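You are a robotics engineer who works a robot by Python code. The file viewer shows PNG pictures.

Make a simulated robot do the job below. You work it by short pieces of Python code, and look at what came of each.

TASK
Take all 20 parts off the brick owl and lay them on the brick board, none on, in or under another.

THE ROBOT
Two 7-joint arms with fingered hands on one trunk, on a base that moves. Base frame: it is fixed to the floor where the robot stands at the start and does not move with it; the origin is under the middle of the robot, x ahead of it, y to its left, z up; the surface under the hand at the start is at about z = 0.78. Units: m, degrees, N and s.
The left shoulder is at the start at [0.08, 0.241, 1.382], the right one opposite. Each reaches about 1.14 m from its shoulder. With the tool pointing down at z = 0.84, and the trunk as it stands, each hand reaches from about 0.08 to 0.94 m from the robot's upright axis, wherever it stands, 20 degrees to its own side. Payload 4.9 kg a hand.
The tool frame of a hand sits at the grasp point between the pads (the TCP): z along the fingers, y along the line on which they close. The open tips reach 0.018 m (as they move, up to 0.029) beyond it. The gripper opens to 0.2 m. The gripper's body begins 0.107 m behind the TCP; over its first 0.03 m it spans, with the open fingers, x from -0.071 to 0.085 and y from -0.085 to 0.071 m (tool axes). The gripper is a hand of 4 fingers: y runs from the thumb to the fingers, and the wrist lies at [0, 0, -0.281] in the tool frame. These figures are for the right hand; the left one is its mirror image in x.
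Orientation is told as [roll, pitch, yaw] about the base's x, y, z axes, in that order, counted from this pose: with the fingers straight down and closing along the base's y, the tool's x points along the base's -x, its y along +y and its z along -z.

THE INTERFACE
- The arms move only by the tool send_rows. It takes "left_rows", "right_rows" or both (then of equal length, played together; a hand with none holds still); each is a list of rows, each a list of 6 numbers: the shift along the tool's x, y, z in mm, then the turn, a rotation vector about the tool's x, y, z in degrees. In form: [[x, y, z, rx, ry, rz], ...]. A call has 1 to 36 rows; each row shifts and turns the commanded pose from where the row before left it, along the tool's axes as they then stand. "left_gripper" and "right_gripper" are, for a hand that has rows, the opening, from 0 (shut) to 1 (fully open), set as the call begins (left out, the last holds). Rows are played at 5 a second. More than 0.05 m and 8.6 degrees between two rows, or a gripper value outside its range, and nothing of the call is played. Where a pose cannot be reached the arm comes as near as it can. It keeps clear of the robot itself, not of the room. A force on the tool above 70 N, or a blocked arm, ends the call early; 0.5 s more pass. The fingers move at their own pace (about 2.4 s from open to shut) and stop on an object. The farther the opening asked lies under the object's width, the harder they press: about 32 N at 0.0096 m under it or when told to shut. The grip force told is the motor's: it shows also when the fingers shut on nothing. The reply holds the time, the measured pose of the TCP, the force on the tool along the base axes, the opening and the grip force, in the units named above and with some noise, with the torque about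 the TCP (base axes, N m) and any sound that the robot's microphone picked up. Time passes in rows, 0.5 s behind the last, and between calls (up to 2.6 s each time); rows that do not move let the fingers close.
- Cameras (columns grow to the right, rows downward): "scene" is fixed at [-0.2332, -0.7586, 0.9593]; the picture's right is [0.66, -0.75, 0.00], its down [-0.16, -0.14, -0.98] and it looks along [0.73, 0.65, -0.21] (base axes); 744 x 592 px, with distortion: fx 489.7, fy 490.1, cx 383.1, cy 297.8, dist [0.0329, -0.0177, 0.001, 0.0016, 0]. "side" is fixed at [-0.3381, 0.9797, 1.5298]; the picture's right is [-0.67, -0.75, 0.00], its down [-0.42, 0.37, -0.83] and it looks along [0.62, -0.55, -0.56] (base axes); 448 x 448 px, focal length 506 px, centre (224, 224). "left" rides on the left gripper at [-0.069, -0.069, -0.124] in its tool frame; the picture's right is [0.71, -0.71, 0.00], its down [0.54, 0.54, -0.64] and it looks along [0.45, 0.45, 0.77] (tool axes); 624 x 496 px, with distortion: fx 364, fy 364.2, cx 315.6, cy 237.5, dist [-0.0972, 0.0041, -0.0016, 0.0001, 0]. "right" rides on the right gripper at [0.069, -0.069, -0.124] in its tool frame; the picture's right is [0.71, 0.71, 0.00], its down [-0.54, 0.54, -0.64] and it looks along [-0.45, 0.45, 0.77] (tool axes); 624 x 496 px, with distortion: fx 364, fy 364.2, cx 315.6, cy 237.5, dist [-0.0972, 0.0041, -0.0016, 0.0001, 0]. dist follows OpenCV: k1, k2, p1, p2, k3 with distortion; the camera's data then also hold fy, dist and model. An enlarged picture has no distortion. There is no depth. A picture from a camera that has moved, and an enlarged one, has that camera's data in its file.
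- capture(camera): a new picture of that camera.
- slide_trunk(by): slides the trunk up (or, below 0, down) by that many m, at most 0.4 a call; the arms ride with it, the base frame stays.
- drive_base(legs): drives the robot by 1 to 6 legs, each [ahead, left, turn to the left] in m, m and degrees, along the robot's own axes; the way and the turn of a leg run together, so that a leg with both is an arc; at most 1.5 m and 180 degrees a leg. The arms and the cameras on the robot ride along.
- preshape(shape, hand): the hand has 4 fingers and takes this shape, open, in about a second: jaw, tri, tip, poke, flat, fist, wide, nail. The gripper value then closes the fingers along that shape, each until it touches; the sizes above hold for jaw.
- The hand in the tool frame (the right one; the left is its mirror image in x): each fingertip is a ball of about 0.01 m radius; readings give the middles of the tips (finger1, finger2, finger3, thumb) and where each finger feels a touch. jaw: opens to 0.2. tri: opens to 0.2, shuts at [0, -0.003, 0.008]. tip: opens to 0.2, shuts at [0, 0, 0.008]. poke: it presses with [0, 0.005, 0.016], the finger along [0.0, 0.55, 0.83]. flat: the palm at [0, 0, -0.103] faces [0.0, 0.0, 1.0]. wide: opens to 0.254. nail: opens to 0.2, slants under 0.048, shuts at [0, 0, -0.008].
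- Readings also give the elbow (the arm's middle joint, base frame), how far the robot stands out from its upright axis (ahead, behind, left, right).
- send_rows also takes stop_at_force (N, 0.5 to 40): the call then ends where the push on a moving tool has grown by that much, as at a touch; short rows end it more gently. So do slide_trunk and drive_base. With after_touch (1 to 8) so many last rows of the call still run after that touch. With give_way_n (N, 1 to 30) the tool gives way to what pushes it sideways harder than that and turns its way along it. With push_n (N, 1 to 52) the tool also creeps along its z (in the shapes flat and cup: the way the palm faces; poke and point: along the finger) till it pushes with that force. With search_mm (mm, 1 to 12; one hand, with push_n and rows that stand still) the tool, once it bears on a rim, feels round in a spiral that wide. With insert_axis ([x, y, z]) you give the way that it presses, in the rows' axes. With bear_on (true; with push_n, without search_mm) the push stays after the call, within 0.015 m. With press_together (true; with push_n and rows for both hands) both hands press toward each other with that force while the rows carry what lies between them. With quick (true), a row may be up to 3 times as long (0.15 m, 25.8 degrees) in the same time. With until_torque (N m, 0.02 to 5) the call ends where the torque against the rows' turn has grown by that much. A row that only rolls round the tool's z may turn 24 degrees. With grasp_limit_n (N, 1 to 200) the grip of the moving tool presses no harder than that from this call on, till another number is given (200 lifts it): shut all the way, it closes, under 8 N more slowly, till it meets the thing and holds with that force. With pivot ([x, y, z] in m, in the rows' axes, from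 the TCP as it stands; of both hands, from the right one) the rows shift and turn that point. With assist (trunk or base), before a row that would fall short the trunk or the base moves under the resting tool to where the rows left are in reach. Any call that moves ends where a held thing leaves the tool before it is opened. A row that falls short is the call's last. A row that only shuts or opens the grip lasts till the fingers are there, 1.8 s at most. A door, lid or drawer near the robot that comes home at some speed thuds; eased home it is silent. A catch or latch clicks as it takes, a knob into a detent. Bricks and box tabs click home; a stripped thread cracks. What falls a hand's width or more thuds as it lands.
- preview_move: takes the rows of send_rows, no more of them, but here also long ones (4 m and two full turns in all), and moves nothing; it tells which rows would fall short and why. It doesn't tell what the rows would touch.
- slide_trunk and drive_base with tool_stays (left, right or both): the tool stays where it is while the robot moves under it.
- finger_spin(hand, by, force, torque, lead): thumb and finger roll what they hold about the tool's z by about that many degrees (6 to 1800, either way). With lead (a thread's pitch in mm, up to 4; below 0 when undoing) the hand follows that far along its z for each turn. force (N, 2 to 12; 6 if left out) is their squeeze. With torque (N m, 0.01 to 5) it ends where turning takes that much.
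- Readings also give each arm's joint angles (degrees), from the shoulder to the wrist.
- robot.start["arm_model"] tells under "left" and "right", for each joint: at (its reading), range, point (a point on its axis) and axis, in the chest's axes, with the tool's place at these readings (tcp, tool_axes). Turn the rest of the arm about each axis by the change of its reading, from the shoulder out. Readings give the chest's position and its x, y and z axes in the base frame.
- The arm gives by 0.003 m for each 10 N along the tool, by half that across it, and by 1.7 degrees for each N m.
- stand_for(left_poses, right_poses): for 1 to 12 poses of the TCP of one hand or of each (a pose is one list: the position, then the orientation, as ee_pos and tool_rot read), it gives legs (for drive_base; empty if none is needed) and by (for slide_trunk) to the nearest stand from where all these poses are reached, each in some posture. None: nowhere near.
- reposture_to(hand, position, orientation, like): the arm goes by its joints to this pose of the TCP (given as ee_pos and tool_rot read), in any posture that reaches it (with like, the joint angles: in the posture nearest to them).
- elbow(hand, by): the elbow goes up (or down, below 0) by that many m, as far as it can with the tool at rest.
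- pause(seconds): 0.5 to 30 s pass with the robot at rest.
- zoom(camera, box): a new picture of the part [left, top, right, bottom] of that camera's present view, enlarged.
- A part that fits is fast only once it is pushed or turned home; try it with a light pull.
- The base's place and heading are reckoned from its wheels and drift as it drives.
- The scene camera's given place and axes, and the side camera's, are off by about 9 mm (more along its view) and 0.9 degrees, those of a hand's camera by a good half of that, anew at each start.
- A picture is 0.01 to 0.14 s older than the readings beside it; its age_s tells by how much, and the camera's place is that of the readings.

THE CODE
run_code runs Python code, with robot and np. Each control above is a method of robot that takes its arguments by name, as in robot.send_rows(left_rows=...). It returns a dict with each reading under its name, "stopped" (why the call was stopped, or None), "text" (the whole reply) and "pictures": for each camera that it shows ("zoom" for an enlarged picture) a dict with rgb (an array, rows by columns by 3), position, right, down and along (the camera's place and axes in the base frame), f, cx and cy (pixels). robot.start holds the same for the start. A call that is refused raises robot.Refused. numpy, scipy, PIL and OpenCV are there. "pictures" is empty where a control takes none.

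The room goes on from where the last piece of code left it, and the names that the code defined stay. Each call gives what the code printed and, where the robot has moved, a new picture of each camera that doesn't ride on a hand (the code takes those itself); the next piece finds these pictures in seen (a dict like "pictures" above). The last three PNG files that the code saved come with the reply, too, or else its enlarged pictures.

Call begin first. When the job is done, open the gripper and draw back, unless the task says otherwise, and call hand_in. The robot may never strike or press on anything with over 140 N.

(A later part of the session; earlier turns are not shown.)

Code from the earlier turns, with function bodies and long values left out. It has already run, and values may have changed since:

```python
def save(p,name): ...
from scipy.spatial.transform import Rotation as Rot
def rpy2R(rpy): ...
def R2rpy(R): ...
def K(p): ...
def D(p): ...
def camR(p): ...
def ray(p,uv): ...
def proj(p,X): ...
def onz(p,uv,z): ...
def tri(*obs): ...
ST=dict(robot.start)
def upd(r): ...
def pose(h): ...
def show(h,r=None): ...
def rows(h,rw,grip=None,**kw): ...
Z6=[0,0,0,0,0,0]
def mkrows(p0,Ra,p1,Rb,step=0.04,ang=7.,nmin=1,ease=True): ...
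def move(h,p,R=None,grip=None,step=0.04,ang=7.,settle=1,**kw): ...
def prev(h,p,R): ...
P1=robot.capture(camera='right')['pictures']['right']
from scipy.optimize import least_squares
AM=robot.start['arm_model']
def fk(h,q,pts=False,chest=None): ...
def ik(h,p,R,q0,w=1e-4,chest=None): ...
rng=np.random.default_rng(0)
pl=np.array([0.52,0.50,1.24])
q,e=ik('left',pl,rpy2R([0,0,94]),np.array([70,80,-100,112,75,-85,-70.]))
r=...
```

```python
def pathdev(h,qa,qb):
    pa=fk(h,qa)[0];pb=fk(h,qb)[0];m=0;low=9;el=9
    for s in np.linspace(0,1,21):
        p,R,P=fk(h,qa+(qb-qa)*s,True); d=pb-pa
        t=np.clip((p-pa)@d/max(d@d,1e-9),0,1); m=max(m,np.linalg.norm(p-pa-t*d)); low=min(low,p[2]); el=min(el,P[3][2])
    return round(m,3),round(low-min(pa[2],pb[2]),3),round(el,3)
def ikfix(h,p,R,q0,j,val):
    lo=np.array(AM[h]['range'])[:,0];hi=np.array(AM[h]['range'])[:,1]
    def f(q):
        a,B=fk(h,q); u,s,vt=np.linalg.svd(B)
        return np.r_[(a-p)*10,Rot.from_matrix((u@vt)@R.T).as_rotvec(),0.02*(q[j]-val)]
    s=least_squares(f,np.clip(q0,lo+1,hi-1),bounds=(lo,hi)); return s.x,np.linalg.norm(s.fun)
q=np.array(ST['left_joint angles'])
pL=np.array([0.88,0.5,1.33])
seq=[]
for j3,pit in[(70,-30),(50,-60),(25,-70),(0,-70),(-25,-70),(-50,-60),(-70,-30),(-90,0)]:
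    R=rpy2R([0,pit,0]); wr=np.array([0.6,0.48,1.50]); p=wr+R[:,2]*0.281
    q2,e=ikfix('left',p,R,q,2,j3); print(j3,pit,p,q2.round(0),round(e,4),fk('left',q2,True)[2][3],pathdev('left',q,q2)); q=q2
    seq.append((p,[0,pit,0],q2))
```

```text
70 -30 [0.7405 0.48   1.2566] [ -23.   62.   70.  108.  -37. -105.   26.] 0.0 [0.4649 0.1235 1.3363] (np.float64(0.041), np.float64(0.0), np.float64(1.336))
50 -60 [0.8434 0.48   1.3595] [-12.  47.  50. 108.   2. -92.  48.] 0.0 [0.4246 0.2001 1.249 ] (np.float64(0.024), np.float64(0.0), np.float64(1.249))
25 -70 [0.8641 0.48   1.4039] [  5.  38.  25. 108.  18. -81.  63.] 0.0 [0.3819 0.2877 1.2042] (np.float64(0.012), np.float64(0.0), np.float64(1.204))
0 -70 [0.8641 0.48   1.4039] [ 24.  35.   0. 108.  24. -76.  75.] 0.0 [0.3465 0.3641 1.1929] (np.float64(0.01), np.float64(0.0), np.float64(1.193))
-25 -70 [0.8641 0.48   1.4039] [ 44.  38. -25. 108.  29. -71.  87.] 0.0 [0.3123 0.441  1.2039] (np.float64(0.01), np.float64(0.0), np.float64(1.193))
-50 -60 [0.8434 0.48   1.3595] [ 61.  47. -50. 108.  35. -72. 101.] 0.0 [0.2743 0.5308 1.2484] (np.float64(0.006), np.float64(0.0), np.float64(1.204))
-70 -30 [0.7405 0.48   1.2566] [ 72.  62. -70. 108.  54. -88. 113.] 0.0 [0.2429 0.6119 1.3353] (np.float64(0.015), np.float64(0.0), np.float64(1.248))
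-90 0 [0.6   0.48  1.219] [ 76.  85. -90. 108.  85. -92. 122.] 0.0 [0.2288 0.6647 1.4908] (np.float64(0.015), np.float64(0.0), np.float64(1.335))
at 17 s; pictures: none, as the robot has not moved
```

```python
move('right',[0.6,-0.48,1.25],[0,0,0]); print(ST['right_joint angles'])
for p,o,q in seq:
    try:
        r=upd(robot.reposture_to(hand='left',position=list(map(float,p)),orientation=o,like=list(map(float,q)))); print(r['left_joint angles'],r['left_elbow'],r['stopped'],r['time_s'])
    except robot.Refused as ex: print('refused',ex);break
q=np.array(ST['right_joint angles'])
seqR=[]
for j3,pit in[(70,-30),(50,-60),(25,-70),(0,-70),(-25,-70),(-50,-60),(-70,-30),(-90,0)]:
    R=rpy2R([0,pit,0]); wr=np.array([0.6,-0.48,1.50]); p=wr+R[:,2]*0.281
    q2,e=ikfix('right',p,R,q,2,j3); print(j3,pit,p,q2.round(0),round(e,4),fk('right',q2,True)[2][3],pathdev('right',q,q2)); q=q2
    seqR.append((p,[0,pit,0],q2))
```

```text
[-25.7, 100.1, 98.1, 109.5, 83.6, 79.4, 7.5]
[-22.3, 61.3, 69.1, 109.2, -36.2, -106.4, 25.5] [0.4643, 0.1277, 1.3296] None 22.7
[-23.8, 65.5, 73.1, 109.2, -12.7, -91.5, 25.8] [0.4725, 0.1116, 1.3568] None 24.1
[-25.7, 99.1, 100.9, 109.3, -23.2, -78.0, -9.8] [0.4975, 0.0876, 1.5934] None 27.1
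[-26.1, 96.7, 99.0, 109.3, -22.0, -79.1, -7.4] [0.499, 0.0811, 1.5807] None 27.9
[-26.4, 92.7, 97.2, 109.2, -19.1, -80.3, -4.8] [0.4997, 0.0785, 1.5582] None 28.8
[-26.6, 88.7, 94.8, 109.1, -26.6, -81.8, 0.0] [0.5006, 0.0778, 1.5368] None 29.8
[71.5, 57.7, -67.4, 109.1, 51.1, -90.8, 111.0] [0.2382, 0.5959, 1.321] None 38.3
[76.7, 81.1, -89.0, 109.1, 81.6, -93.7, 122.0] [0.2224, 0.6601, 1.4777] None 40.5
70 -30 [ 0.7405 -0.48    1.2566] [-22.  60.  70. 108. 146. 105.  27.] 0.0 [ 0.4581 -0.1259  1.3366] (np.float64(0.042), np.float64(-0.001), np.float64(1.337))
50 -60 [ 0.8434 -0.48    1.3595] [-18.  53.  54. 106. 164.  92.  46.] 0.2182 [ 0.4446 -0.1584  1.3016] (np.float64(0.012), np.float64(0.0), np.float64(1.302))
25 -70 [ 0.8641 -0.48    1.4039] [ -8.  40.  28. 108. 164.  79.  71.] 0.4018 [ 0.3978 -0.2158  1.2347] (np.float64(0.016), np.float64(0.0), np.float64(1.235))
0 -70 [ 0.8641 -0.48    1.4039] [ 10.  32.   2. 110. 164.  71.  90.] 0.4569 [ 0.3458 -0.2888  1.1926] (np.float64(0.012), np.float64(0.0), np.float64(1.193))
-25 -70 [ 0.8641 -0.48    1.4039] [ 31.  30. -24. 110. 164.  63. 105.] 0.482 [ 0.3063 -0.3549  1.181 ] (np.float64(0.008), np.float64(0.0), np.float64(1.181))
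-50 -60 [ 0.8434 -0.48    1.3595] [ 50.  31. -48. 112. 164.  67. 114.] 0.5435 [ 0.2693 -0.4134  1.1832] (np.float64(0.001), np.float64(0.0), np.float64(1.181))
-70 -30 [ 0.7405 -0.48    1.2566] [ 60.  29. -63. 119. 164.  91. 103.] 0.7063 [ 0.2257 -0.4211  1.1675] (np.float64(0.006), np.float64(0.0), np.float64(1.167))
-90 0 [ 0.6   -0.48   1.219] [ 74.  27. -77. 130. 164. 115.  87.] 0.858 [ 0.1775 -0.4295  1.1564] (np.float64(0.005), np.float64(0.0), np.float64(1.156))
at 41 s; pictures: scene, side
```

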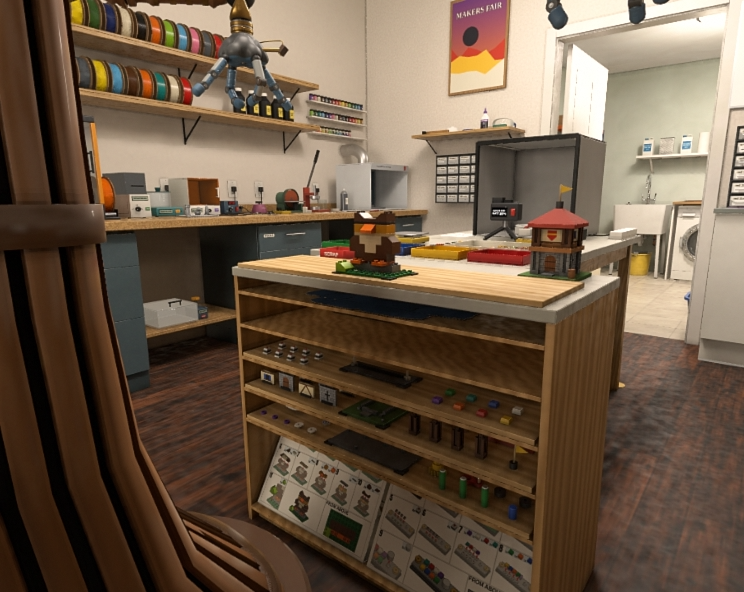

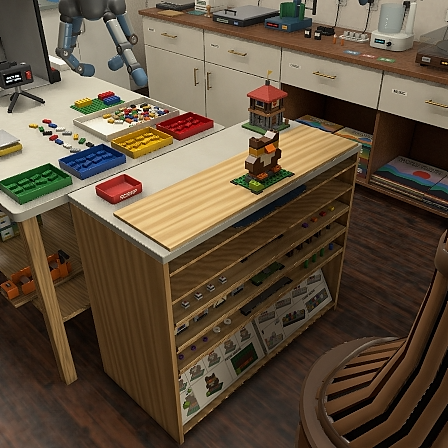

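```python
def goq(h,q):
    q=np.array(q,float); p,B=fk(h,q); u,s,vt=np.linalg.svd(B); o=R2rpy(u@vt)
    print('to',p,o.round(0),pathdev(h,np.array(ST[h+'_joint angles']),q))
    try:
        r=upd(robot.reposture_to(hand=h,position=list(map(float,p)),orientation=list(map(float,o)),like=list(map(float,q)))); print(r[h+'_joint angles'],r[h+'_elbow'],r['stopped'],r['time_s']); return True
    except robot.Refused as ex: print('refused',ex); return False
ok=goq('right',[-25,90,95,109,84,15,7])
if ok: ok=goq('right',[-22,62,70,109,40,-20,40])
```

```text
to [ 0.6041 -0.7557  1.419 ] [-70.   1.   4.] (np.float64(0.052), np.float64(-0.001), np.float64(1.548))
[-25.2, 90.8, 95.0, 110.0, 85.9, 14.9, 4.5] [0.5021, -0.0889, 1.5545] None 43.2
to [ 0.7334 -0.6812  1.6623] [-129.   36.   10.] (np.float64(0.088), np.float64(0.0), np.float64(1.354))
[-16.6, 120.1, 121.3, 109.8, 46.6, -69.9, -24.0] [0.4722, -0.1607, 1.7519] None 47.3
at 47 s; pictures: scene, side
```

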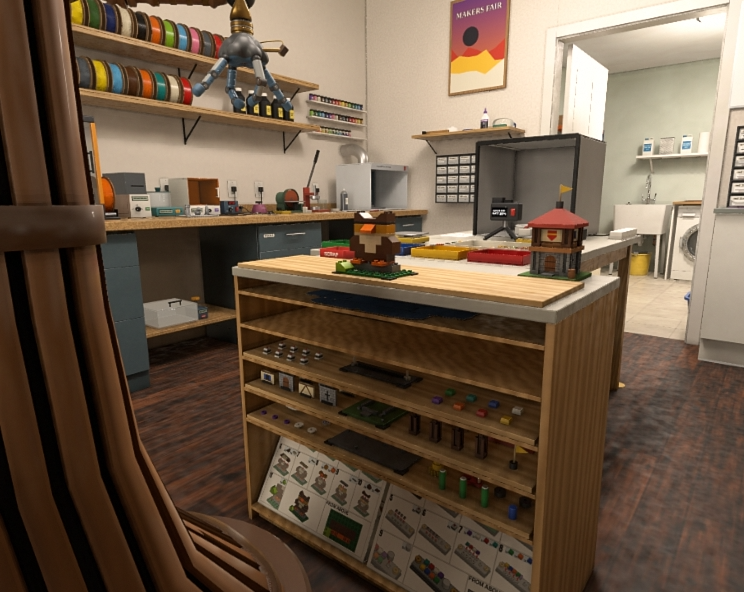

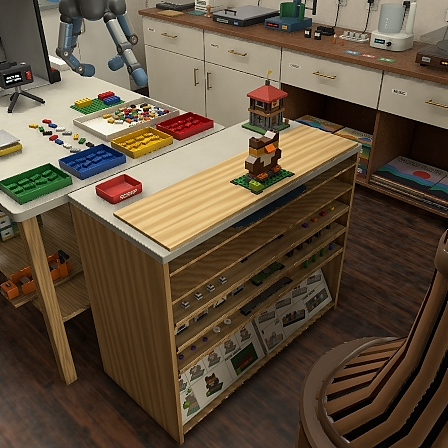

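```python
for q in ([-26.6,88.7,94.8,109.1,-26.6,-81.8,0.0],[71.5,57.7,-67.4,109.1,51.1,-90.8,111.0],[76.7,81.1,-89.0,109.1,81.6,-93.7,122.0]):
    if not goq('right',q): break
print(ST['text'])
```

```text
to [ 0.835  -0.4782  1.3656] [  -0.   60. -180.] (np.float64(0.081), np.float64(0.0), np.float64(1.536))
[-26.8, 87.2, 92.8, 110.4, -25.9, -83.8, 1.9] [0.4978, -0.0753, 1.5212] None 50.3
to [ 0.7329 -0.4783  1.2594] [  0.  30. 180.] (np.float64(0.545), np.float64(0.0), np.float64(1.319))
[70.6, 54.5, -64.2, 110.0, 48.9, -93.8, 109.0] [0.2396, -0.583, 1.3043] None 58.3
to [ 0.5927 -0.4795  1.2217] [   0.    0. -180.] (np.float64(0.02), np.float64(0.0), np.float64(1.303))
[77.6, 80.9, -88.2, 110.1, 81.8, -94.3, 121.7] [0.2177, -0.6654, 1.474] None 60.7
time_s: 60.7
left_ee_pos: [0.6001, 0.4774, 1.2196]
left_tool_rot: [0.2, 0.0, -0.2]
left_contact_force: [0.2, -0.9, -0.5]
left_wrist_torque: [-0.01, 0.01, -0.03]
left_grip_width: 0.0323
left_grasp_force: 0.0
left_shape: nail
left_fingertips: [[-0.1438, -0.0008, -0.0112], [-0.0001, 0.0262, -0.0079], [0.1444, 0.0007, -0.011], [0.0002, -0.0261, -0.0083]]
left_joint angles: [76.5, 81.3, -88.6, 108.9, 82.0, -94.0, 121.8]
left_elbow: [0.2239, 0.6611, 1.4806]
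right_ee_pos: [0.5935, -0.4795, 1.2221]
right_tool_rot: [0.1, 0.3, -179.8]
right_contact_force: [-0.1, 0.3, 0.2]
right_wrist_torque: [-0.01, -0.03, 0.0]
right_grip_width: 0.1194
right_grasp_force: 0.0
right_shape: tip
right_fingertips: [[0.1461, 0.0004, -0.0128], [0.0002, 0.0694, 0.0074], [-0.1456, 0.0008, -0.0129], [-0.0005, -0.0704, 0.0072]]
right_joint angles: [77.6, 80.9, -88.2, 110.1, 81.8, -94.3, 121.7]
right_elbow: [0.2177, -0.6654, 1.474]
trunk travel left (down, up): [-0.565, 0.275]
robot x, y, heading: [-0.0042, -0.0027, -0.1]
stands out: [0.758, 0.3, 0.744, 0.747]
chest position: [0.0045, 0.0, 1.545]
chest axes: [[1.0, 0.0, -0.0037], [0.0, 1.0, 0.0], [0.0037, 0.0, 1.0]]
at 61 s; pictures: scene, side
```

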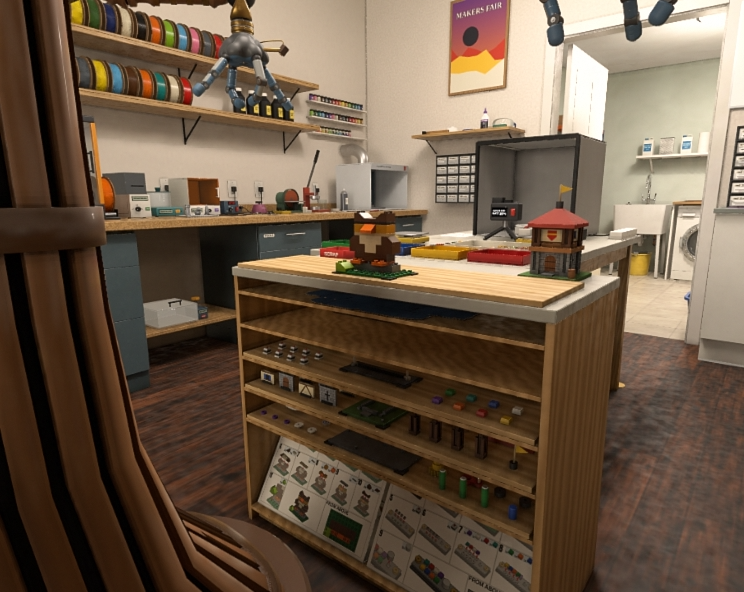

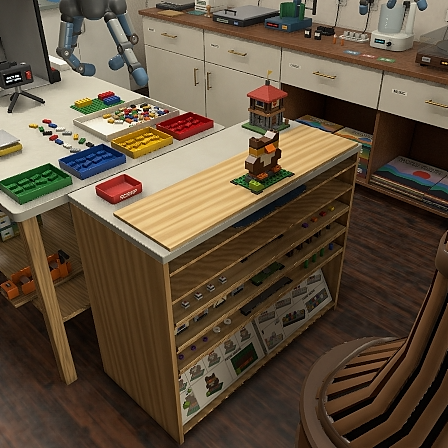

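```python
r=upd(robot.slide_trunk(by=-0.10))
def cap(c): return robot.capture(camera=c)['pictures'][c]
def zoomat(c,X,half,p=None):
    if p is None: p=cap(c)
    u,v=proj(p,X)[0]; H,W=p['rgb'].shape[:2]; hv=half*H/W
    u=np.clip(u,half,W-half);v=np.clip(v,hv,H-hv)
    return robot.zoom(camera=c,box=[int(u-half),int(v-hv),int(u+half),int(v+hv)])['pictures']['zoom']
OW=np.array([0.59,-0.006,0.85])
move('right',[0.55,-0.25,1.12],[0,0,-86],grip=0.9)
V=[]
for yw in(-86,-41,4):
    R=rpy2R([0,0,yw]); d=R@np.array([-0.707,0.707,0])
    p=np.array([OW[0],OW[1],1.0])-d*0.075
    move('right',p,R,settle=4); show('right'); print(ST['right_joint angles'])
    z=zoomat('right',OW,130); V.append((z,pose('right'))); save(z,f'v{len(V)}.png')
```

```text
right t 69.6 pos [0.5343, 0.043, 0.9955] rot [0.3, -0.1, -86.0] F [-0.4, 0.0, -0.1] T [0.01, 0.02, 0.02] w 0.1818 g 0.1 stop None
[23.3, 72.3, -98.8, 111.3, 69.8, -88.5, 85.7]
right t 72.3 pos [0.5149, -0.0104, 1.0026] rot [0.1, -0.3, -41.0] F [-0.6, 0.7, -0.1] T [-0.02, -0.02, -0.02] w 0.1818 g 0.1 stop None
[29.8, 78.1, -104.2, 118.6, 72.2, -83.5, 42.3]
right t 75.0 pos [0.543, -0.0639, 0.9998] rot [0.2, 0.4, 4.0] F [0.9, 0.1, -0.2] T [-0.01, -0.01, -0.03] w 0.1818 g 0.1 stop None
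[34.8, 84.2, -108.1, 117.8, 76.2, -76.7, -8.5]
at 75 s; pictures: scene, side, v1.png, v2.png, v3.png
```

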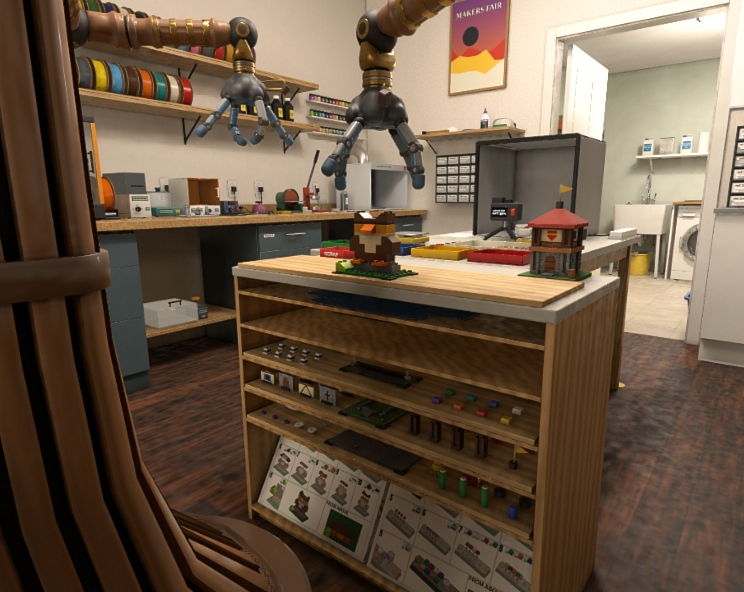

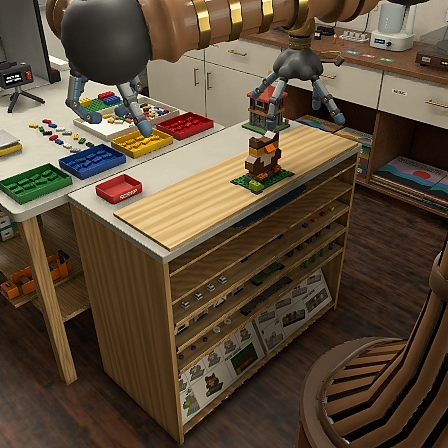

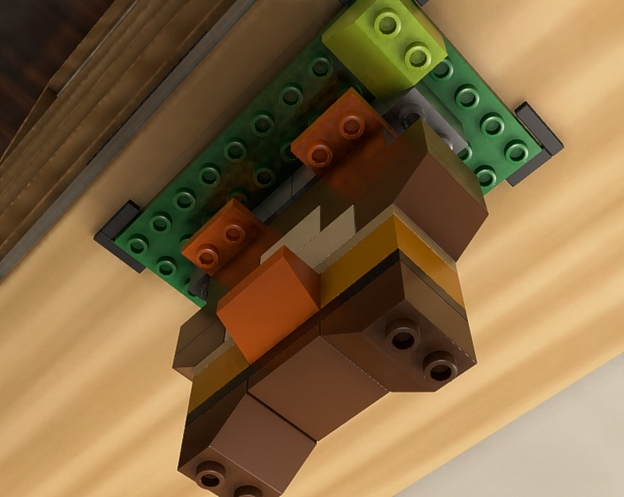

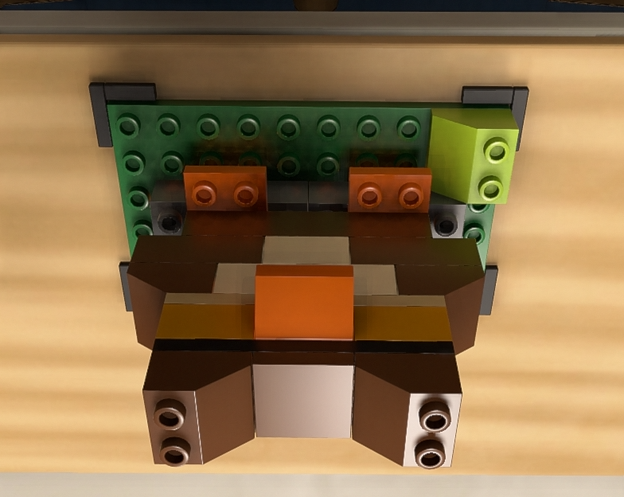

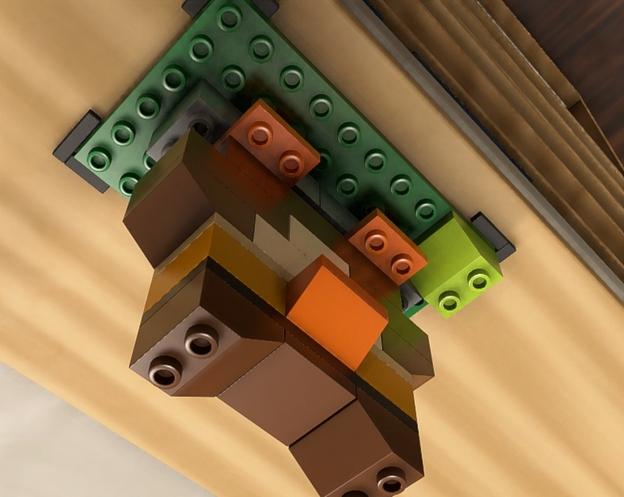

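```python
for yw in(49,94,139):
    R=rpy2R([0,0,yw]); d=R@np.array([-0.707,0.707,0])
    p=np.array([OW[0],OW[1],1.01])-d*0.075
    print(prev('right',p,R).split('\n')[0])
    move('right',p,R,settle=4); show('right'); print(ST['right_joint angles'])
    z=zoomat('right',OW,130); V.append((z,pose('right'))); save(z,f'v{len(V)}.png')
```

```text
every row is in reach
right t 77.7 pos [0.5934, -0.08, 1.0112] rot [0.0, 0.1, 48.7] F [-0.1, 0.4, 0.8] T [-0.01, -0.01, -0.02] w 0.1818 g 0.2 stop None
[34.2, 88.5, -108.8, 111.3, 81.3, -73.1, -60.0]
every row is in reach
right t 80.4 pos [0.6469, -0.0556, 1.0079] rot [-0.2, 0.0, 94.4] F [-0.4, -0.3, -0.1] T [0.02, -0.02, 0.01] w 0.1818 g 0.0 stop None
[28.7, 88.0, -108.8, 101.0, 83.9, -71.7, -110.8]
every row is in reach
right t 83.4 pos [0.6658, 0.0003, 1.0105] rot [0.0, 0.0, 138.8] F [0.3, -0.3, -0.6] T [0.0, -0.01, 0.0] w 0.1818 g 0.1 stop None
[21.5, 88.2, -108.2, 94.4, 86.5, -71.8, -155.0]
at 83 s; pictures: scene, side, v4.png, v5.png, v6.png
```

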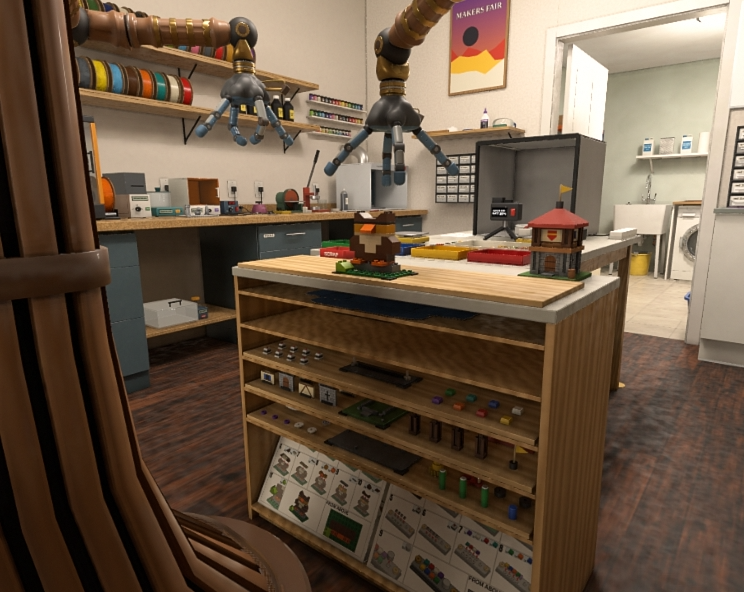

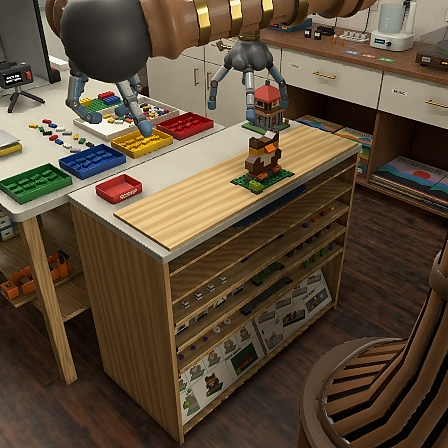

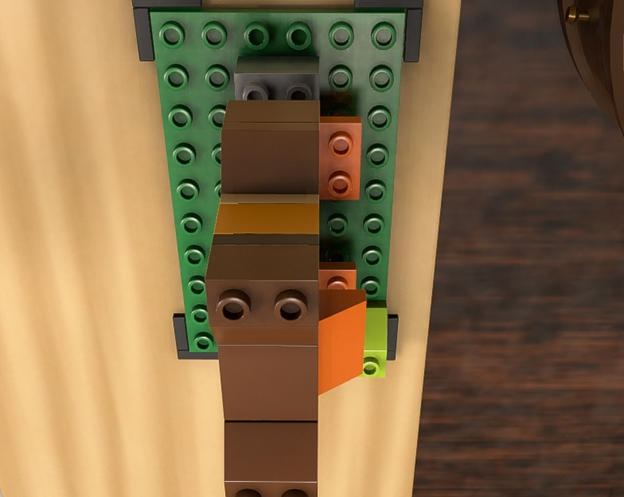

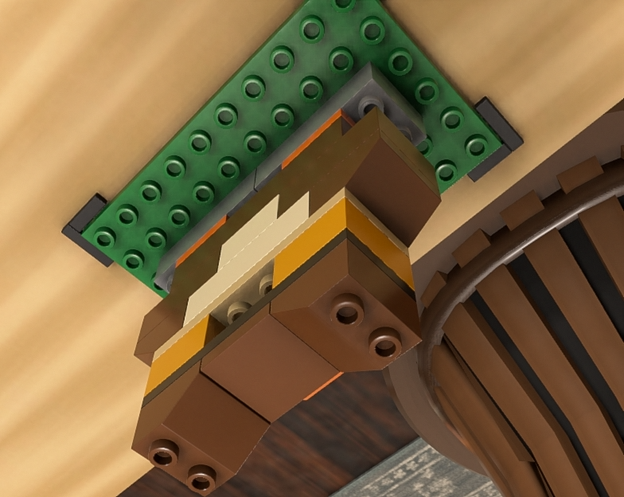

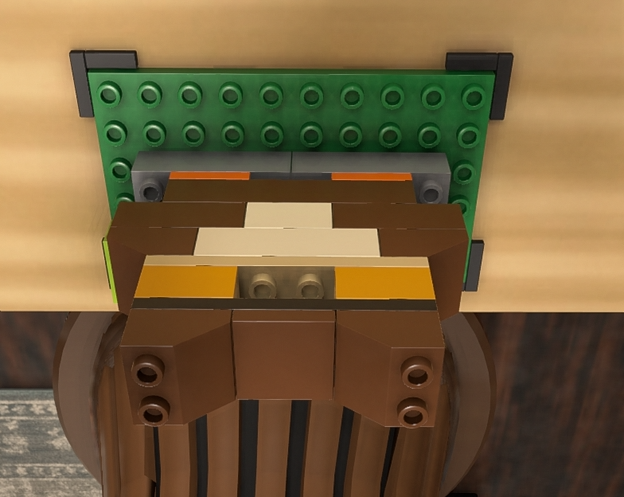

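```python
Bh=1.2;Ph=0.4;E=6*Bh+3*Ph;O=Bh+Ph
obs=[
[((387,22),(-2.5,4.5,Bh)),((418,55),(-1.5,4.5,Bh)),((517,151),(2.5,4.5,0)),((492,125),(1.5,4.5,0)),((467,97),(.5,4.5,0)),((137,245),(-2.5,-4.5,0)),((186,199),(-2.5,-2.5,0)),((236,150),(-2.5,-.5,0)),((291,96),(-2.5,1.5,0)),((321,67),(-2.5,2.5,0)),((352,126),(-1.5,2.5,O)),((319,155),(-1.5,1.5,O)),((233,233),(-1.5,-1.5,O)),((207,257),(-1.5,-2.5,O)),((403,336),(-.5,2.5,E)),((441,368),(.5,2.5,E)),((210,476),(-.5,-2.5,E))],
[((128,126),(-2.5,-4.5,0)),((208,127),(-2.5,-2.5,0)),((288,127),(-2.5,-.5,0)),((408,128),(-2.5,2.5,0)),((496,151),(-2.5,4.5,Bh)),((490,189),(-1.5,4.5,Bh)),((204,195),(-1.5,-2.5,O)),((245,195),(-1.5,-1.5,O)),((369,197),(-1.5,1.5,O)),((410,197),(-1.5,2.5,O)),((169,415),(-.5,-2.5,E)),((174,453),(.5,-2.5,E)),((435,417),(-.5,2.5,E)),((430,455),(.5,2.5,E))],
[((229,17),(-2.5,-4.5,0)),((174,77),(-.5,-4.5,0)),((99,159),(2.5,-4.5,0)),((320,106),(-2.5,-1.5,0)),((425,209),(-2.5,2.5,0)),((478,280),(-2.5,4.5,Bh)),((449,302),(-1.5,4.5,Bh)),((260,134),(-1.5,-2.5,O)),((291,164),(-1.5,-1.5,O)),((376,241),(-1.5,1.5,O)),((403,265),(-1.5,2.5,O)),((201,342),(-.5,-2.5,E)),((165,373),(.5,-2.5,E)),((391,482),(-.5,2.5,E))],
[((170,33),(2.5,-4.5,0)),((256,35),(.5,-4.5,0)),((384,35),(-2.5,-4.5,0)),((203,341),(2.5,4.5,0)),((341,144),(-1.5,-2.5,O)),((340,184),(-1.5,-1.5,O)),((233,305),(.5,-2.5,E)),((291,306),(-.5,-2.5,E)),((371,367),(-2.5,4.5,Bh))],
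[((104,238),(2.5,4.5,0)),((175,167),(2.5,1.5,0)),((253,87),(2.5,-1.5,0)),((311,28),(2.5,-3.5,0)),((372,30),(1.5,-4.5,0)),((476,146),(-2.5,-4.5,0)),((348,310),(.5,-2.5,E)),((386,343),(-.5,-2.5,E)),((163,453),(.5,2.5,E)),((201,478),(-.5,2.5,E))],
[((109,94),(2.5,4.5,0)),((231,95),(2.5,1.5,0)),((352,96),(2.5,-1.5,0)),((474,97),(2.5,-4.5,0)),((147,371),(.5,2.5,E)),((153,411),(-.5,2.5,E)),((417,373),(.5,-2.5,E)),((413,413),(-.5,-2.5,E))]]
def fixcam(p,c):
    q=dict(p); M=camR(p); q['position']=np.array(p['position'])+M.T@c[:3]
    M2=Rot.from_rotvec(c[3:6]).as_matrix()@M; q['right'],q['down'],q['along']=M2; return q
def resid(x,free=True):
    o=x[:3];Rz=Rot.from_euler('z',x[3]).as_matrix();s=x[4];hs=x[5];c=x[6:12];out=[]
    for i,((z,_),ob) in enumerate(zip(V,obs)):
        q=fixcam(fixcam(z,c),x[12+6*i:18+6*i])
        X=np.array([b for a,b in ob])*[s,s,s*hs]@Rz.T+o
        out+=list((proj(q,X)-np.array([a for a,b in ob])).ravel()/0.7)
        out+=list(x[12+6*i:15+6*i]/0.0006)+list(x[15+6*i:18+6*i]/0.0015)
    out+=list(c[:3]/0.005)+list(c[3:]/0.009)
    return np.array(out)
x0=np.r_[0.59,-0.006,0.79,0.06,0.016,1,np.zeros(6+36)]
s=least_squares(resid,x0,x_scale=0.001);x=s.x
cov=np.linalg.inv(s.jac.T@s.jac);print(x[:12],np.degrees(x[3]),np.sqrt(np.diag(cov))[:12],np.sqrt(np.mean(s.fun**2)))
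print('pitch',x[4]*1000)
print(x[12:].reshape(6,6)*1000)
CAL={'right':x[6:12].copy()}
```

```text
[ 0.5972 -0.0023  0.7995  0.0667  0.0162  1.0034  0.0065 -0.0007 -0.0006 -0.0071  0.0008  0.006 ] 3.8195181575187567 [0.0004 0.0003 0.0096 0.0086 0.0004 0.0022 0.0015 0.0046 0.0047 0.0015 0.0055 0.0066] 0.7944545510855338
pitch 16.203968377681562
[[-0.189   0.4515  0.6115  0.4956  0.9351 -1.0143]
 [ 0.2518 -0.8851 -0.1944 -1.7153 -0.4574 -0.4105]
 [-0.1574  0.5136 -0.5815  2.4818 -0.8573 -0.4335]
 [ 0.3556  0.7228  0.1176 -0.7348  0.0607 -0.9239]
 [-0.2019  0.0592 -0.6212  0.0859  0.5353  1.6566]
 [ 0.0353 -0.8717  0.6594 -0.8109 -0.1929  1.2917]]
at 83 s; pictures: none, as the robot has not moved
```

```python
def resid2(x): return np.r_[resid(x),(x[4]-0.016)/1e-5,(x[5]-1)/1e-3]
s=least_squares(resid2,x,x_scale=0.001);x=s.x
cov=np.linalg.inv(s.jac.T@s.jac);print(x[:12],np.degrees(x[3]),np.sqrt(np.diag(cov))[:12],np.sqrt(np.mean(s.fun**2)))
OWL=dict(o=x[:3].copy(),yaw=np.degrees(x[3]))
def W(u,v,w=0):
    "owl frame in mm -> base"
    return OWL['o']+Rot.from_euler('z',OWL['yaw'],degrees=True).apply(np.array([u,v,w])/1000)
move('right',[0.62,-0.02,1.02],[0,0,60],grip=0.5)
move('right',[0.60,-0.0,1.0],[0,0,-86.2],grip=0.0,settle=6);show('right')
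print(ST['right_fingertips'])
p=W(0,0);p[2]=0.955
move('right',p,[0,0,-86.2],settle=3);show('right')
move('right',p,[0,0,-86.2],settle=3);show('right')
r=robot.zoom(camera='scene',box=[310,160,440,263])
```

```text
[ 0.5971 -0.0023  0.8041  0.0666  0.016   1.0006  0.0065  0.0007  0.0006 -0.0056  0.0009  0.006 ] 3.8187631448071633 [0.0003 0.0003 0.005  0.0086 0.     0.0009 0.0015 0.0032 0.0038 0.0011 0.0055 0.0066] 0.7976850818082981
right t 92.3 pos [0.5979, -0.0013, 0.999] rot [-0.2, -0.1, -85.9] F [-0.4, -0.3, 0.2] T [0.0, 0.0, 0.0] w 0.0 g 32.0 stop None
[[0.1149, 0.0007, 0.0068], [-0.0002, 0.0055, 0.007], [-0.1152, 0.0002, 0.0053], [-0.0001, -0.0066, 0.0061]]
right t 93.4 pos [0.5977, -0.0021, 0.9548] rot [0.2, 0.2, -85.9] F [0.8, -0.6, -0.4] T [-0.03, 0.02, -0.03] w 0.0 g 31.8 stop None
right t 94.3 pos [0.5974, -0.0025, 0.9549] rot [0.2, 0.1, -86.4] F [-0.5, 0.3, -0.7] T [-0.01, 0.0, -0.01] w 0.0 g 32.3 stop None
at 94 s; pictures: scene, side, 078_zoom.png
```

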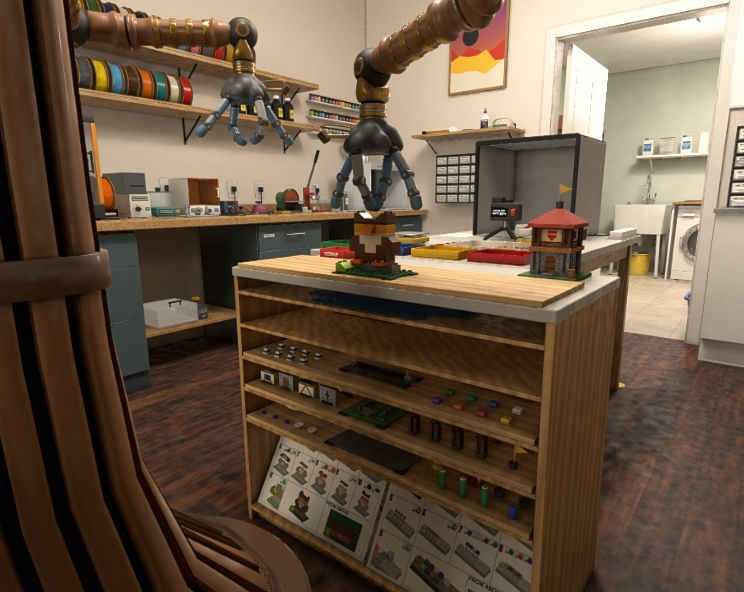

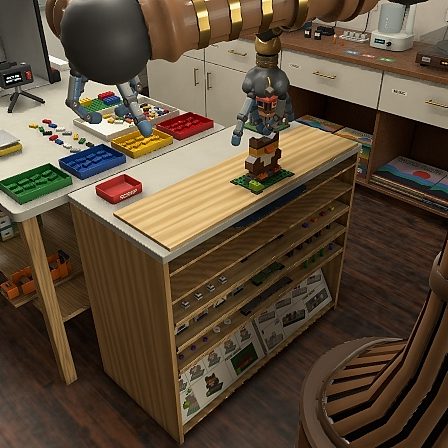

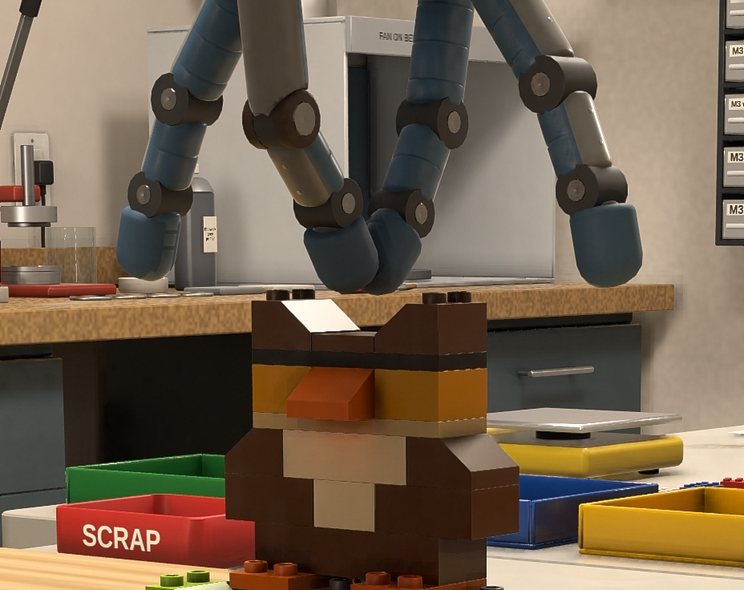

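```python
r=rows('right',[[0,0,1.5,0,0,0]]*24,stop_at_force=3); print(r['text'])
r=rows('right',[Z6]*4); show('right'); print(r['right_mean force'])
r=robot.zoom(camera='scene',box=[310,160,440,263])
```

```text
time_s: 97.5
left_ee_pos: [0.6003, 0.4796, 1.1191]
left_tool_rot: [0.1, 0.0, -0.2]
left_contact_force: [-0.3, -0.7, 0.0]
left_wrist_torque: [0.01, 0.01, -0.02]
left_grip_width: 0.0323
left_grasp_force: 0.0
left_shape: nail
left_fingertips: [[-0.1438, -0.0008, -0.0112], [-0.0001, 0.0262, -0.0079], [0.1444, 0.0007, -0.011], [0.0002, -0.0261, -0.0083]]
left_joint angles: [76.6, 81.5, -88.9, 109.1, 82.0, -93.7, 122.0]
left_elbow: [0.2218, 0.6592, 1.3812]
right_ee_pos: [0.5983, -0.0003, 0.9397]
right_tool_rot: [0.2, 0.1, -86.4]
right_contact_force: [0.2, 0.4, -0.2]
right_wrist_torque: [0.0, 0.01, 0.04]
right_grip_width: 0.0
right_grasp_force: 31.8
right_shape: tip
right_fingertips: [[0.1149, 0.0007, 0.0068], [-0.0002, 0.0055, 0.007], [-0.1152, 0.0002, 0.0053], [-0.0001, -0.0066, 0.0061]]
right_joint angles: [25.9, 75.0, -105.9, 101.9, 71.4, -77.9, 76.5]
right_elbow: [0.4821, -0.3915, 1.3239]
right joints allow a turn about the tool's z of: [120.0, -250.0]
trunk travel left (down, up): [-0.465, 0.375]
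robot x, y, heading: [-0.0042, -0.0027, -0.1]
stands out: [0.758, 0.3, 0.747, 0.463]
chest position: [0.006, 0.0032, 1.4472]
chest axes: [[1.0, 0.0, -0.0045], [0.0, 1.0, -0.0018], [0.0045, 0.0018, 1.0]]
stopped in row 13 (right hand): the force on the tool changed by as much as was asked; the commanded pose now lies on the row's line, as far along as the tool got
right t 98.4 pos [0.5983, -0.0003, 0.9398] rot [0.2, 0.1, -86.4] F [0.6, 0.0, -0.2] T [-0.02, 0.01, 0.02] w 0.0 g 32.1 stop None
[0.04, -0.11, -0.05]
at 98 s; pictures: scene, side, 082_zoom.png
```

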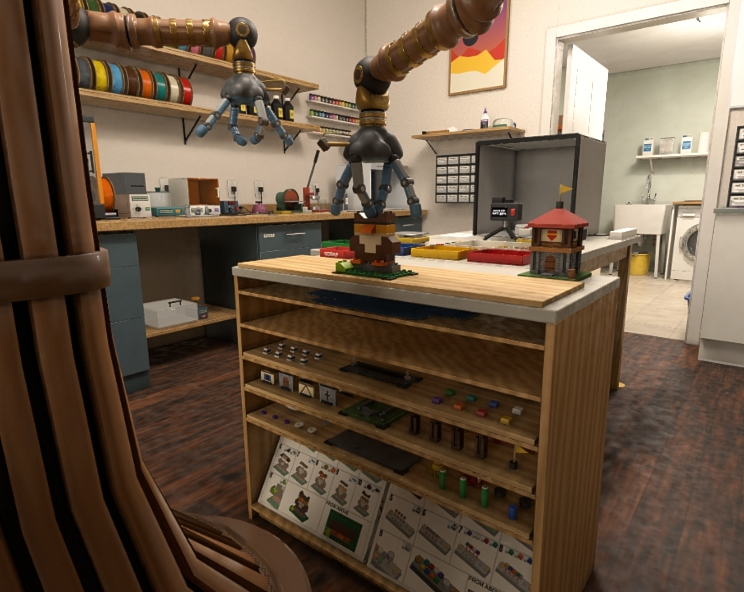

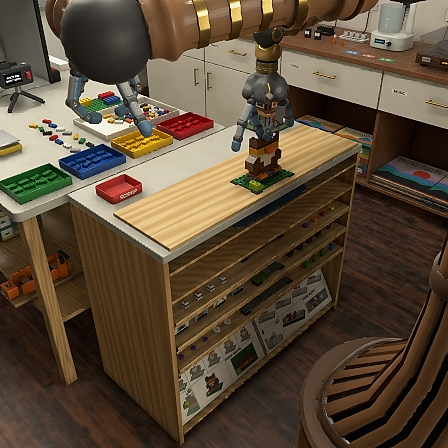

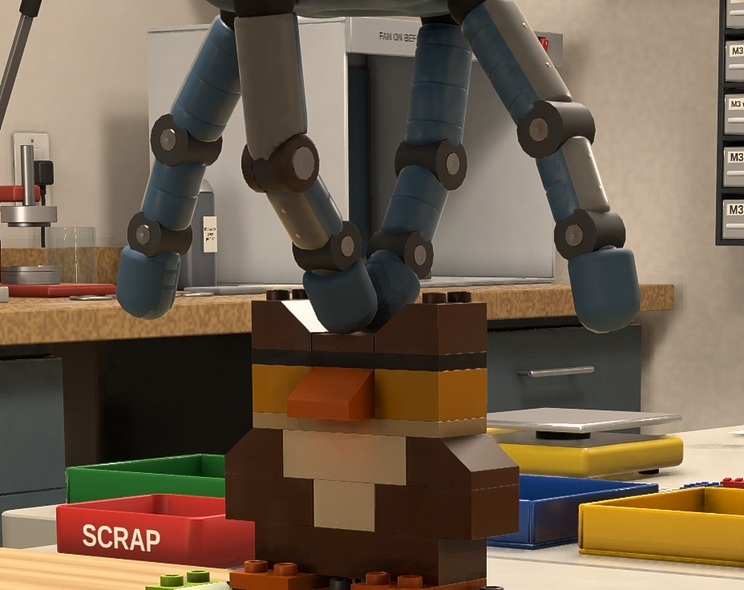

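```python
for k in range(8):
    rows('right',[[0,0,0.5,0,0,0]]); r=rows('right',[Z6]*2); print(r['right_ee_pos'],r['right_mean force'],r['right_fingertips'][1],r['right_fingertips'][3])
    if r['right_mean force'][2]>4: break
print([k for k in r.keys()])
print(r['text'])
r=rows('right',[[0,0,-10,0,0,0]]*3);show('right')
for g in(0.1,0.25,0.3):
    r=rows('right',[Z6],grip=g);print(r['right_fingertips'],r['right_grip_width'])
```

```text
[0.5982, -0.0003, 0.9394] [0.18, -0.21, 3.1] [-0.0002, 0.0055, 0.007] [-0.0001, -0.0066, 0.0061]
[0.5983, -0.0002, 0.9394] [-0.51, -0.7, 4.03] [-0.0002, 0.0055, 0.007] [-0.0001, -0.0066, 0.0061]
['stopped', 'text', 'time_s', 'left_ee_pos', 'left_tool_rot', 'left_contact_force', 'left_mean force', 'left_wrist_torque', 'left_grip_width', 'left_grasp_force', 'left_shape', 'left_fingertips', 'left_joint angles', 'left_elbow', 'right_ee_pos', 'right_tool_rot', 'right_contact_force', 'right_mean force', 'right_wrist_torque', 'right_grip_width', 'right_grasp_force', 'right_shape', 'right_fingertips', 'right_joint angles', 'right_elbow', "right joints allow a turn about the tool's z of", 'trunk travel left (down, up)', 'robot x, y, heading', 'stands out', 'chest position', 'chest axes', 'pictures']
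time_s: 100.0
left_ee_pos: [0.6, 0.4795, 1.1193]
left_tool_rot: [0.1, 0.0, -0.2]
left_contact_force: [-0.8, -0.6, 0.5]
left_mean force: [0.12, 0.16, -0.38]
left_wrist_torque: [0.04, -0.02, -0.02]
left_grip_width: 0.0323
left_grasp_force: 0.0
left_shape: nail
left_fingertips: [[-0.1438, -0.0008, -0.0112], [-0.0001, 0.0262, -0.0079], [0.1444, 0.0007, -0.011], [0.0002, -0.0261, -0.0083]]
left_joint angles: [76.6, 81.5, -88.9, 109.0, 82.0, -93.7, 122.0]
left_elbow: [0.2218, 0.6592, 1.3812]
right_ee_pos: [0.5983, -0.0002, 0.9394]
right_tool_rot: [0.2, 0.1, -86.4]
right_contact_force: [-0.5, -0.6, 4.3]
right_mean force: [-0.51, -0.7, 4.03]
right_wrist_torque: [-0.03, 0.0, -0.03]
right_grip_width: 0.0
right_grasp_force: 32.0
right_shape: tip
right_fingertips: [[0.1149, 0.0007, 0.0068], [-0.0002, 0.0055, 0.007], [-0.1152, 0.0002, 0.0053], [-0.0001, -0.0066, 0.0061]]
right_joint angles: [25.9, 74.9, -105.9, 101.8, 71.3, -77.9, 76.5]
right_elbow: [0.484, -0.3933, 1.3186]
right joints allow a turn about the tool's z of: [120.0, -250.0]
trunk travel left (down, up): [-0.465, 0.375]
robot x, y, heading: [-0.0042, -0.0027, -0.1]
stands out: [0.757, 0.3, 0.747, 0.463]
chest position: [0.0051, 0.0031, 1.4469]
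chest axes: [[1.0, 0.0, -0.0041], [0.0, 1.0, -0.0017], [0.0041, 0.0017, 1.0]]
right t 101.0 pos [0.5972, -0.0014, 0.9658] rot [0.2, 0.1, -86.4] F [-0.3, -0.2, 0.2] T [-0.02, 0.01, 0.01] w 0.0 g 32.1 stop None
[[0.1445, -0.0001, -0.0138], [0.0001, 0.0189, 0.0083], [-0.1455, -0.0002, -0.0135], [0.0001, -0.02, 0.0081]] 0.0197
[[0.1452, 0.0003, -0.0123], [-0.0003, 0.035, 0.0077], [-0.1455, -0.0002, -0.0135], [0.0001, -0.0354, 0.0078]] 0.051
[[0.1452, 0.0003, -0.0123], [0.0002, 0.0399, 0.0083], [-0.1455, -0.0002, -0.0135], [-0.0002, -0.0399, 0.0075]] 0.0604
at 103 s; pictures: scene, side
```

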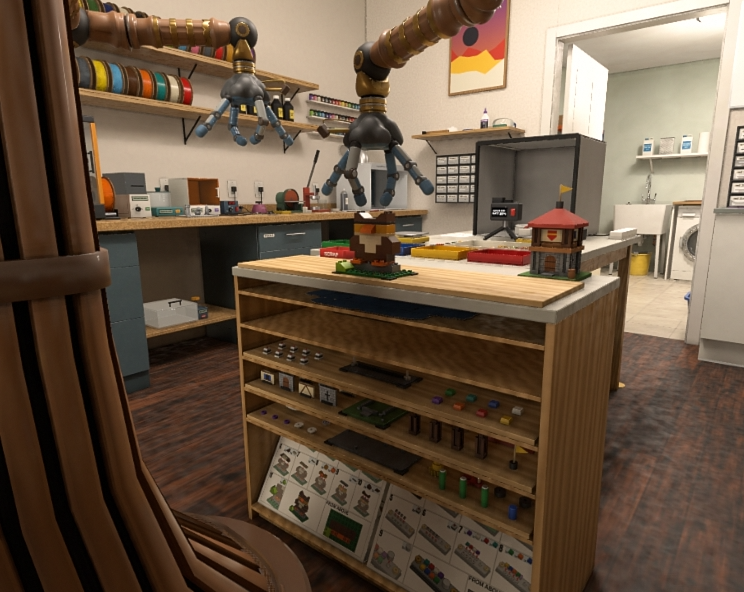

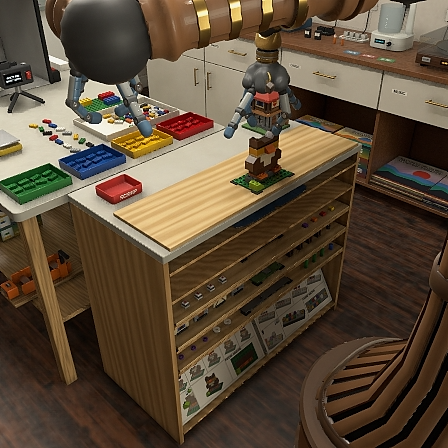

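```python
OWL['o'][2]=0.800
YW=OWL['yaw']
def fine(h,p,R,tol=0.0006,n=4,grip=None):
    if np.array(R).shape==(3,): R=rpy2R(R)
    for k in range(n):
        p0,Ra=pose(h)
        if np.linalg.norm(p0-p)<tol and np.degrees(Rot.from_matrix(Ra.T@R).magnitude())<0.45: break
        move(h,p,R,settle=3,grip=grip)
def loc(h):
    p,R=pose(h); return (Rot.from_euler('z',-OWL['yaw'],degrees=True).apply(p-OWL['o'])*1000).round(1)
def st(h,r=None):
    r=r or ST
    print(h,'t',r['time_s'],'uvw',loc(h),'rot',r[h+'_tool_rot'],'F',r.get(h+'_mean force') if h+'_mean force' in r else r[h+'_contact_force'],'T',r[h+'_wrist_torque'],'w',r[h+'_grip_width'],'g',r[h+'_grasp_force'],r['stopped'] or '',[ (k,v) for k,v in r.items() if 'sound' in k or 'heard' in k or 'touch' in k])
RG=[0,0,YW-90]
move('right',W(0,-36,165),RG,grip=0.27)
move('right',W(0,-36,133.5),RG,step=0.008,stop_at_force=5)
fine('right',W(0,-36,133.5),RG);st('right')
r=rows('right',[Z6],grip=0.17);st('right',r)
r=rows('right',[Z6]*3,grip=0.0,grasp_limit_n=10);st('right',r);print(r['text'])
zs=robot.zoom(camera='scene',box=[320,170,440,265])
z=zoomat('right',W(0,-36,120),130)
```

```text
right t 110.2 uvw [ -2.2 -35.4 132.8] rot [-0.2, -0.2, -85.9] F [-0.07, 0.16, -0.18] T [0.0, -0.03, 0.01] w 0.0541 g 0.1  []
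right t 111.3 uvw [ -2.1 -35.4 132.8] rot [-0.2, -0.2, -85.9] F [-0.2, 0.03, -0.02] T [0.0, -0.01, -0.04] w 0.0342 g 0.0  []
right t 113.0 uvw [ -2.3 -35.6 132.3] rot [-0.1, -0.1, -85.9] F [0.53, 0.52, 0.22] T [0.04, -0.04, -0.03] w 0.028 g 9.9  [('right_touch', [None, [-0.0001, 0.0176, 0.0078], None, [0.0, -0.0151, 0.0074]])]
time_s: 113.0
left_ee_pos: [0.599, 0.4803, 1.1192]
left_tool_rot: [0.1, 0.0, -0.2]
left_contact_force: [-0.3, 0.2, 0.0]
left_mean force: [0.0, 0.13, 0.09]
left_wrist_torque: [0.04, -0.02, -0.02]
left_grip_width: 0.0323
left_grasp_force: 0.1
left_shape: nail
left_fingertips: [[-0.1438, -0.0008, -0.0112], [-0.0001, 0.0262, -0.0079], [0.1444, 0.0007, -0.011], [0.0002, -0.0261, -0.0083]]
left_joint angles: [76.6, 81.5, -88.9, 109.1, 82.0, -93.7, 122.0]
left_elbow: [0.2218, 0.6592, 1.3812]
right_ee_pos: [0.5971, -0.038, 0.9323]
right_tool_rot: [-0.1, -0.1, -85.9]
right_contact_force: [0.1, 1.2, 0.3]
right_mean force: [0.53, 0.52, 0.22]
right_wrist_torque: [0.04, -0.04, -0.03]
right_grip_width: 0.028
right_grasp_force: 9.9
right_shape: tip
right_fingertips: [[0.1256, -0.0004, 0.0027], [-0.0003, 0.0237, 0.0075], [-0.1242, 0.0001, 0.0028], [-0.0003, -0.0221, 0.0086]]
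right_touch: [-, [-0.0001, 0.0176, 0.0078], -, [0.0, -0.0151, 0.0074]]
right_joint angles: [30.2, 74.9, -107.1, 103.6, 70.7, -77.5, 73.7]
right_elbow: [0.4726, -0.4207, 1.3199]
right joints allow a turn about the tool's z of: [130.0, -250.0]
trunk travel left (down, up): [-0.465, 0.375]
robot x, y, heading: [-0.0042, -0.0027, -0.1]
stands out: [0.757, 0.3, 0.747, 0.495]
chest position: [0.0064, 0.0028, 1.4462]
chest axes: [[1.0, 0.0, -0.0045], [0.0, 1.0, -0.0017], [0.0045, 0.0017, 1.0]]
at 113 s; pictures: scene, side, 101_zoom.png, 103_zoom.png
```

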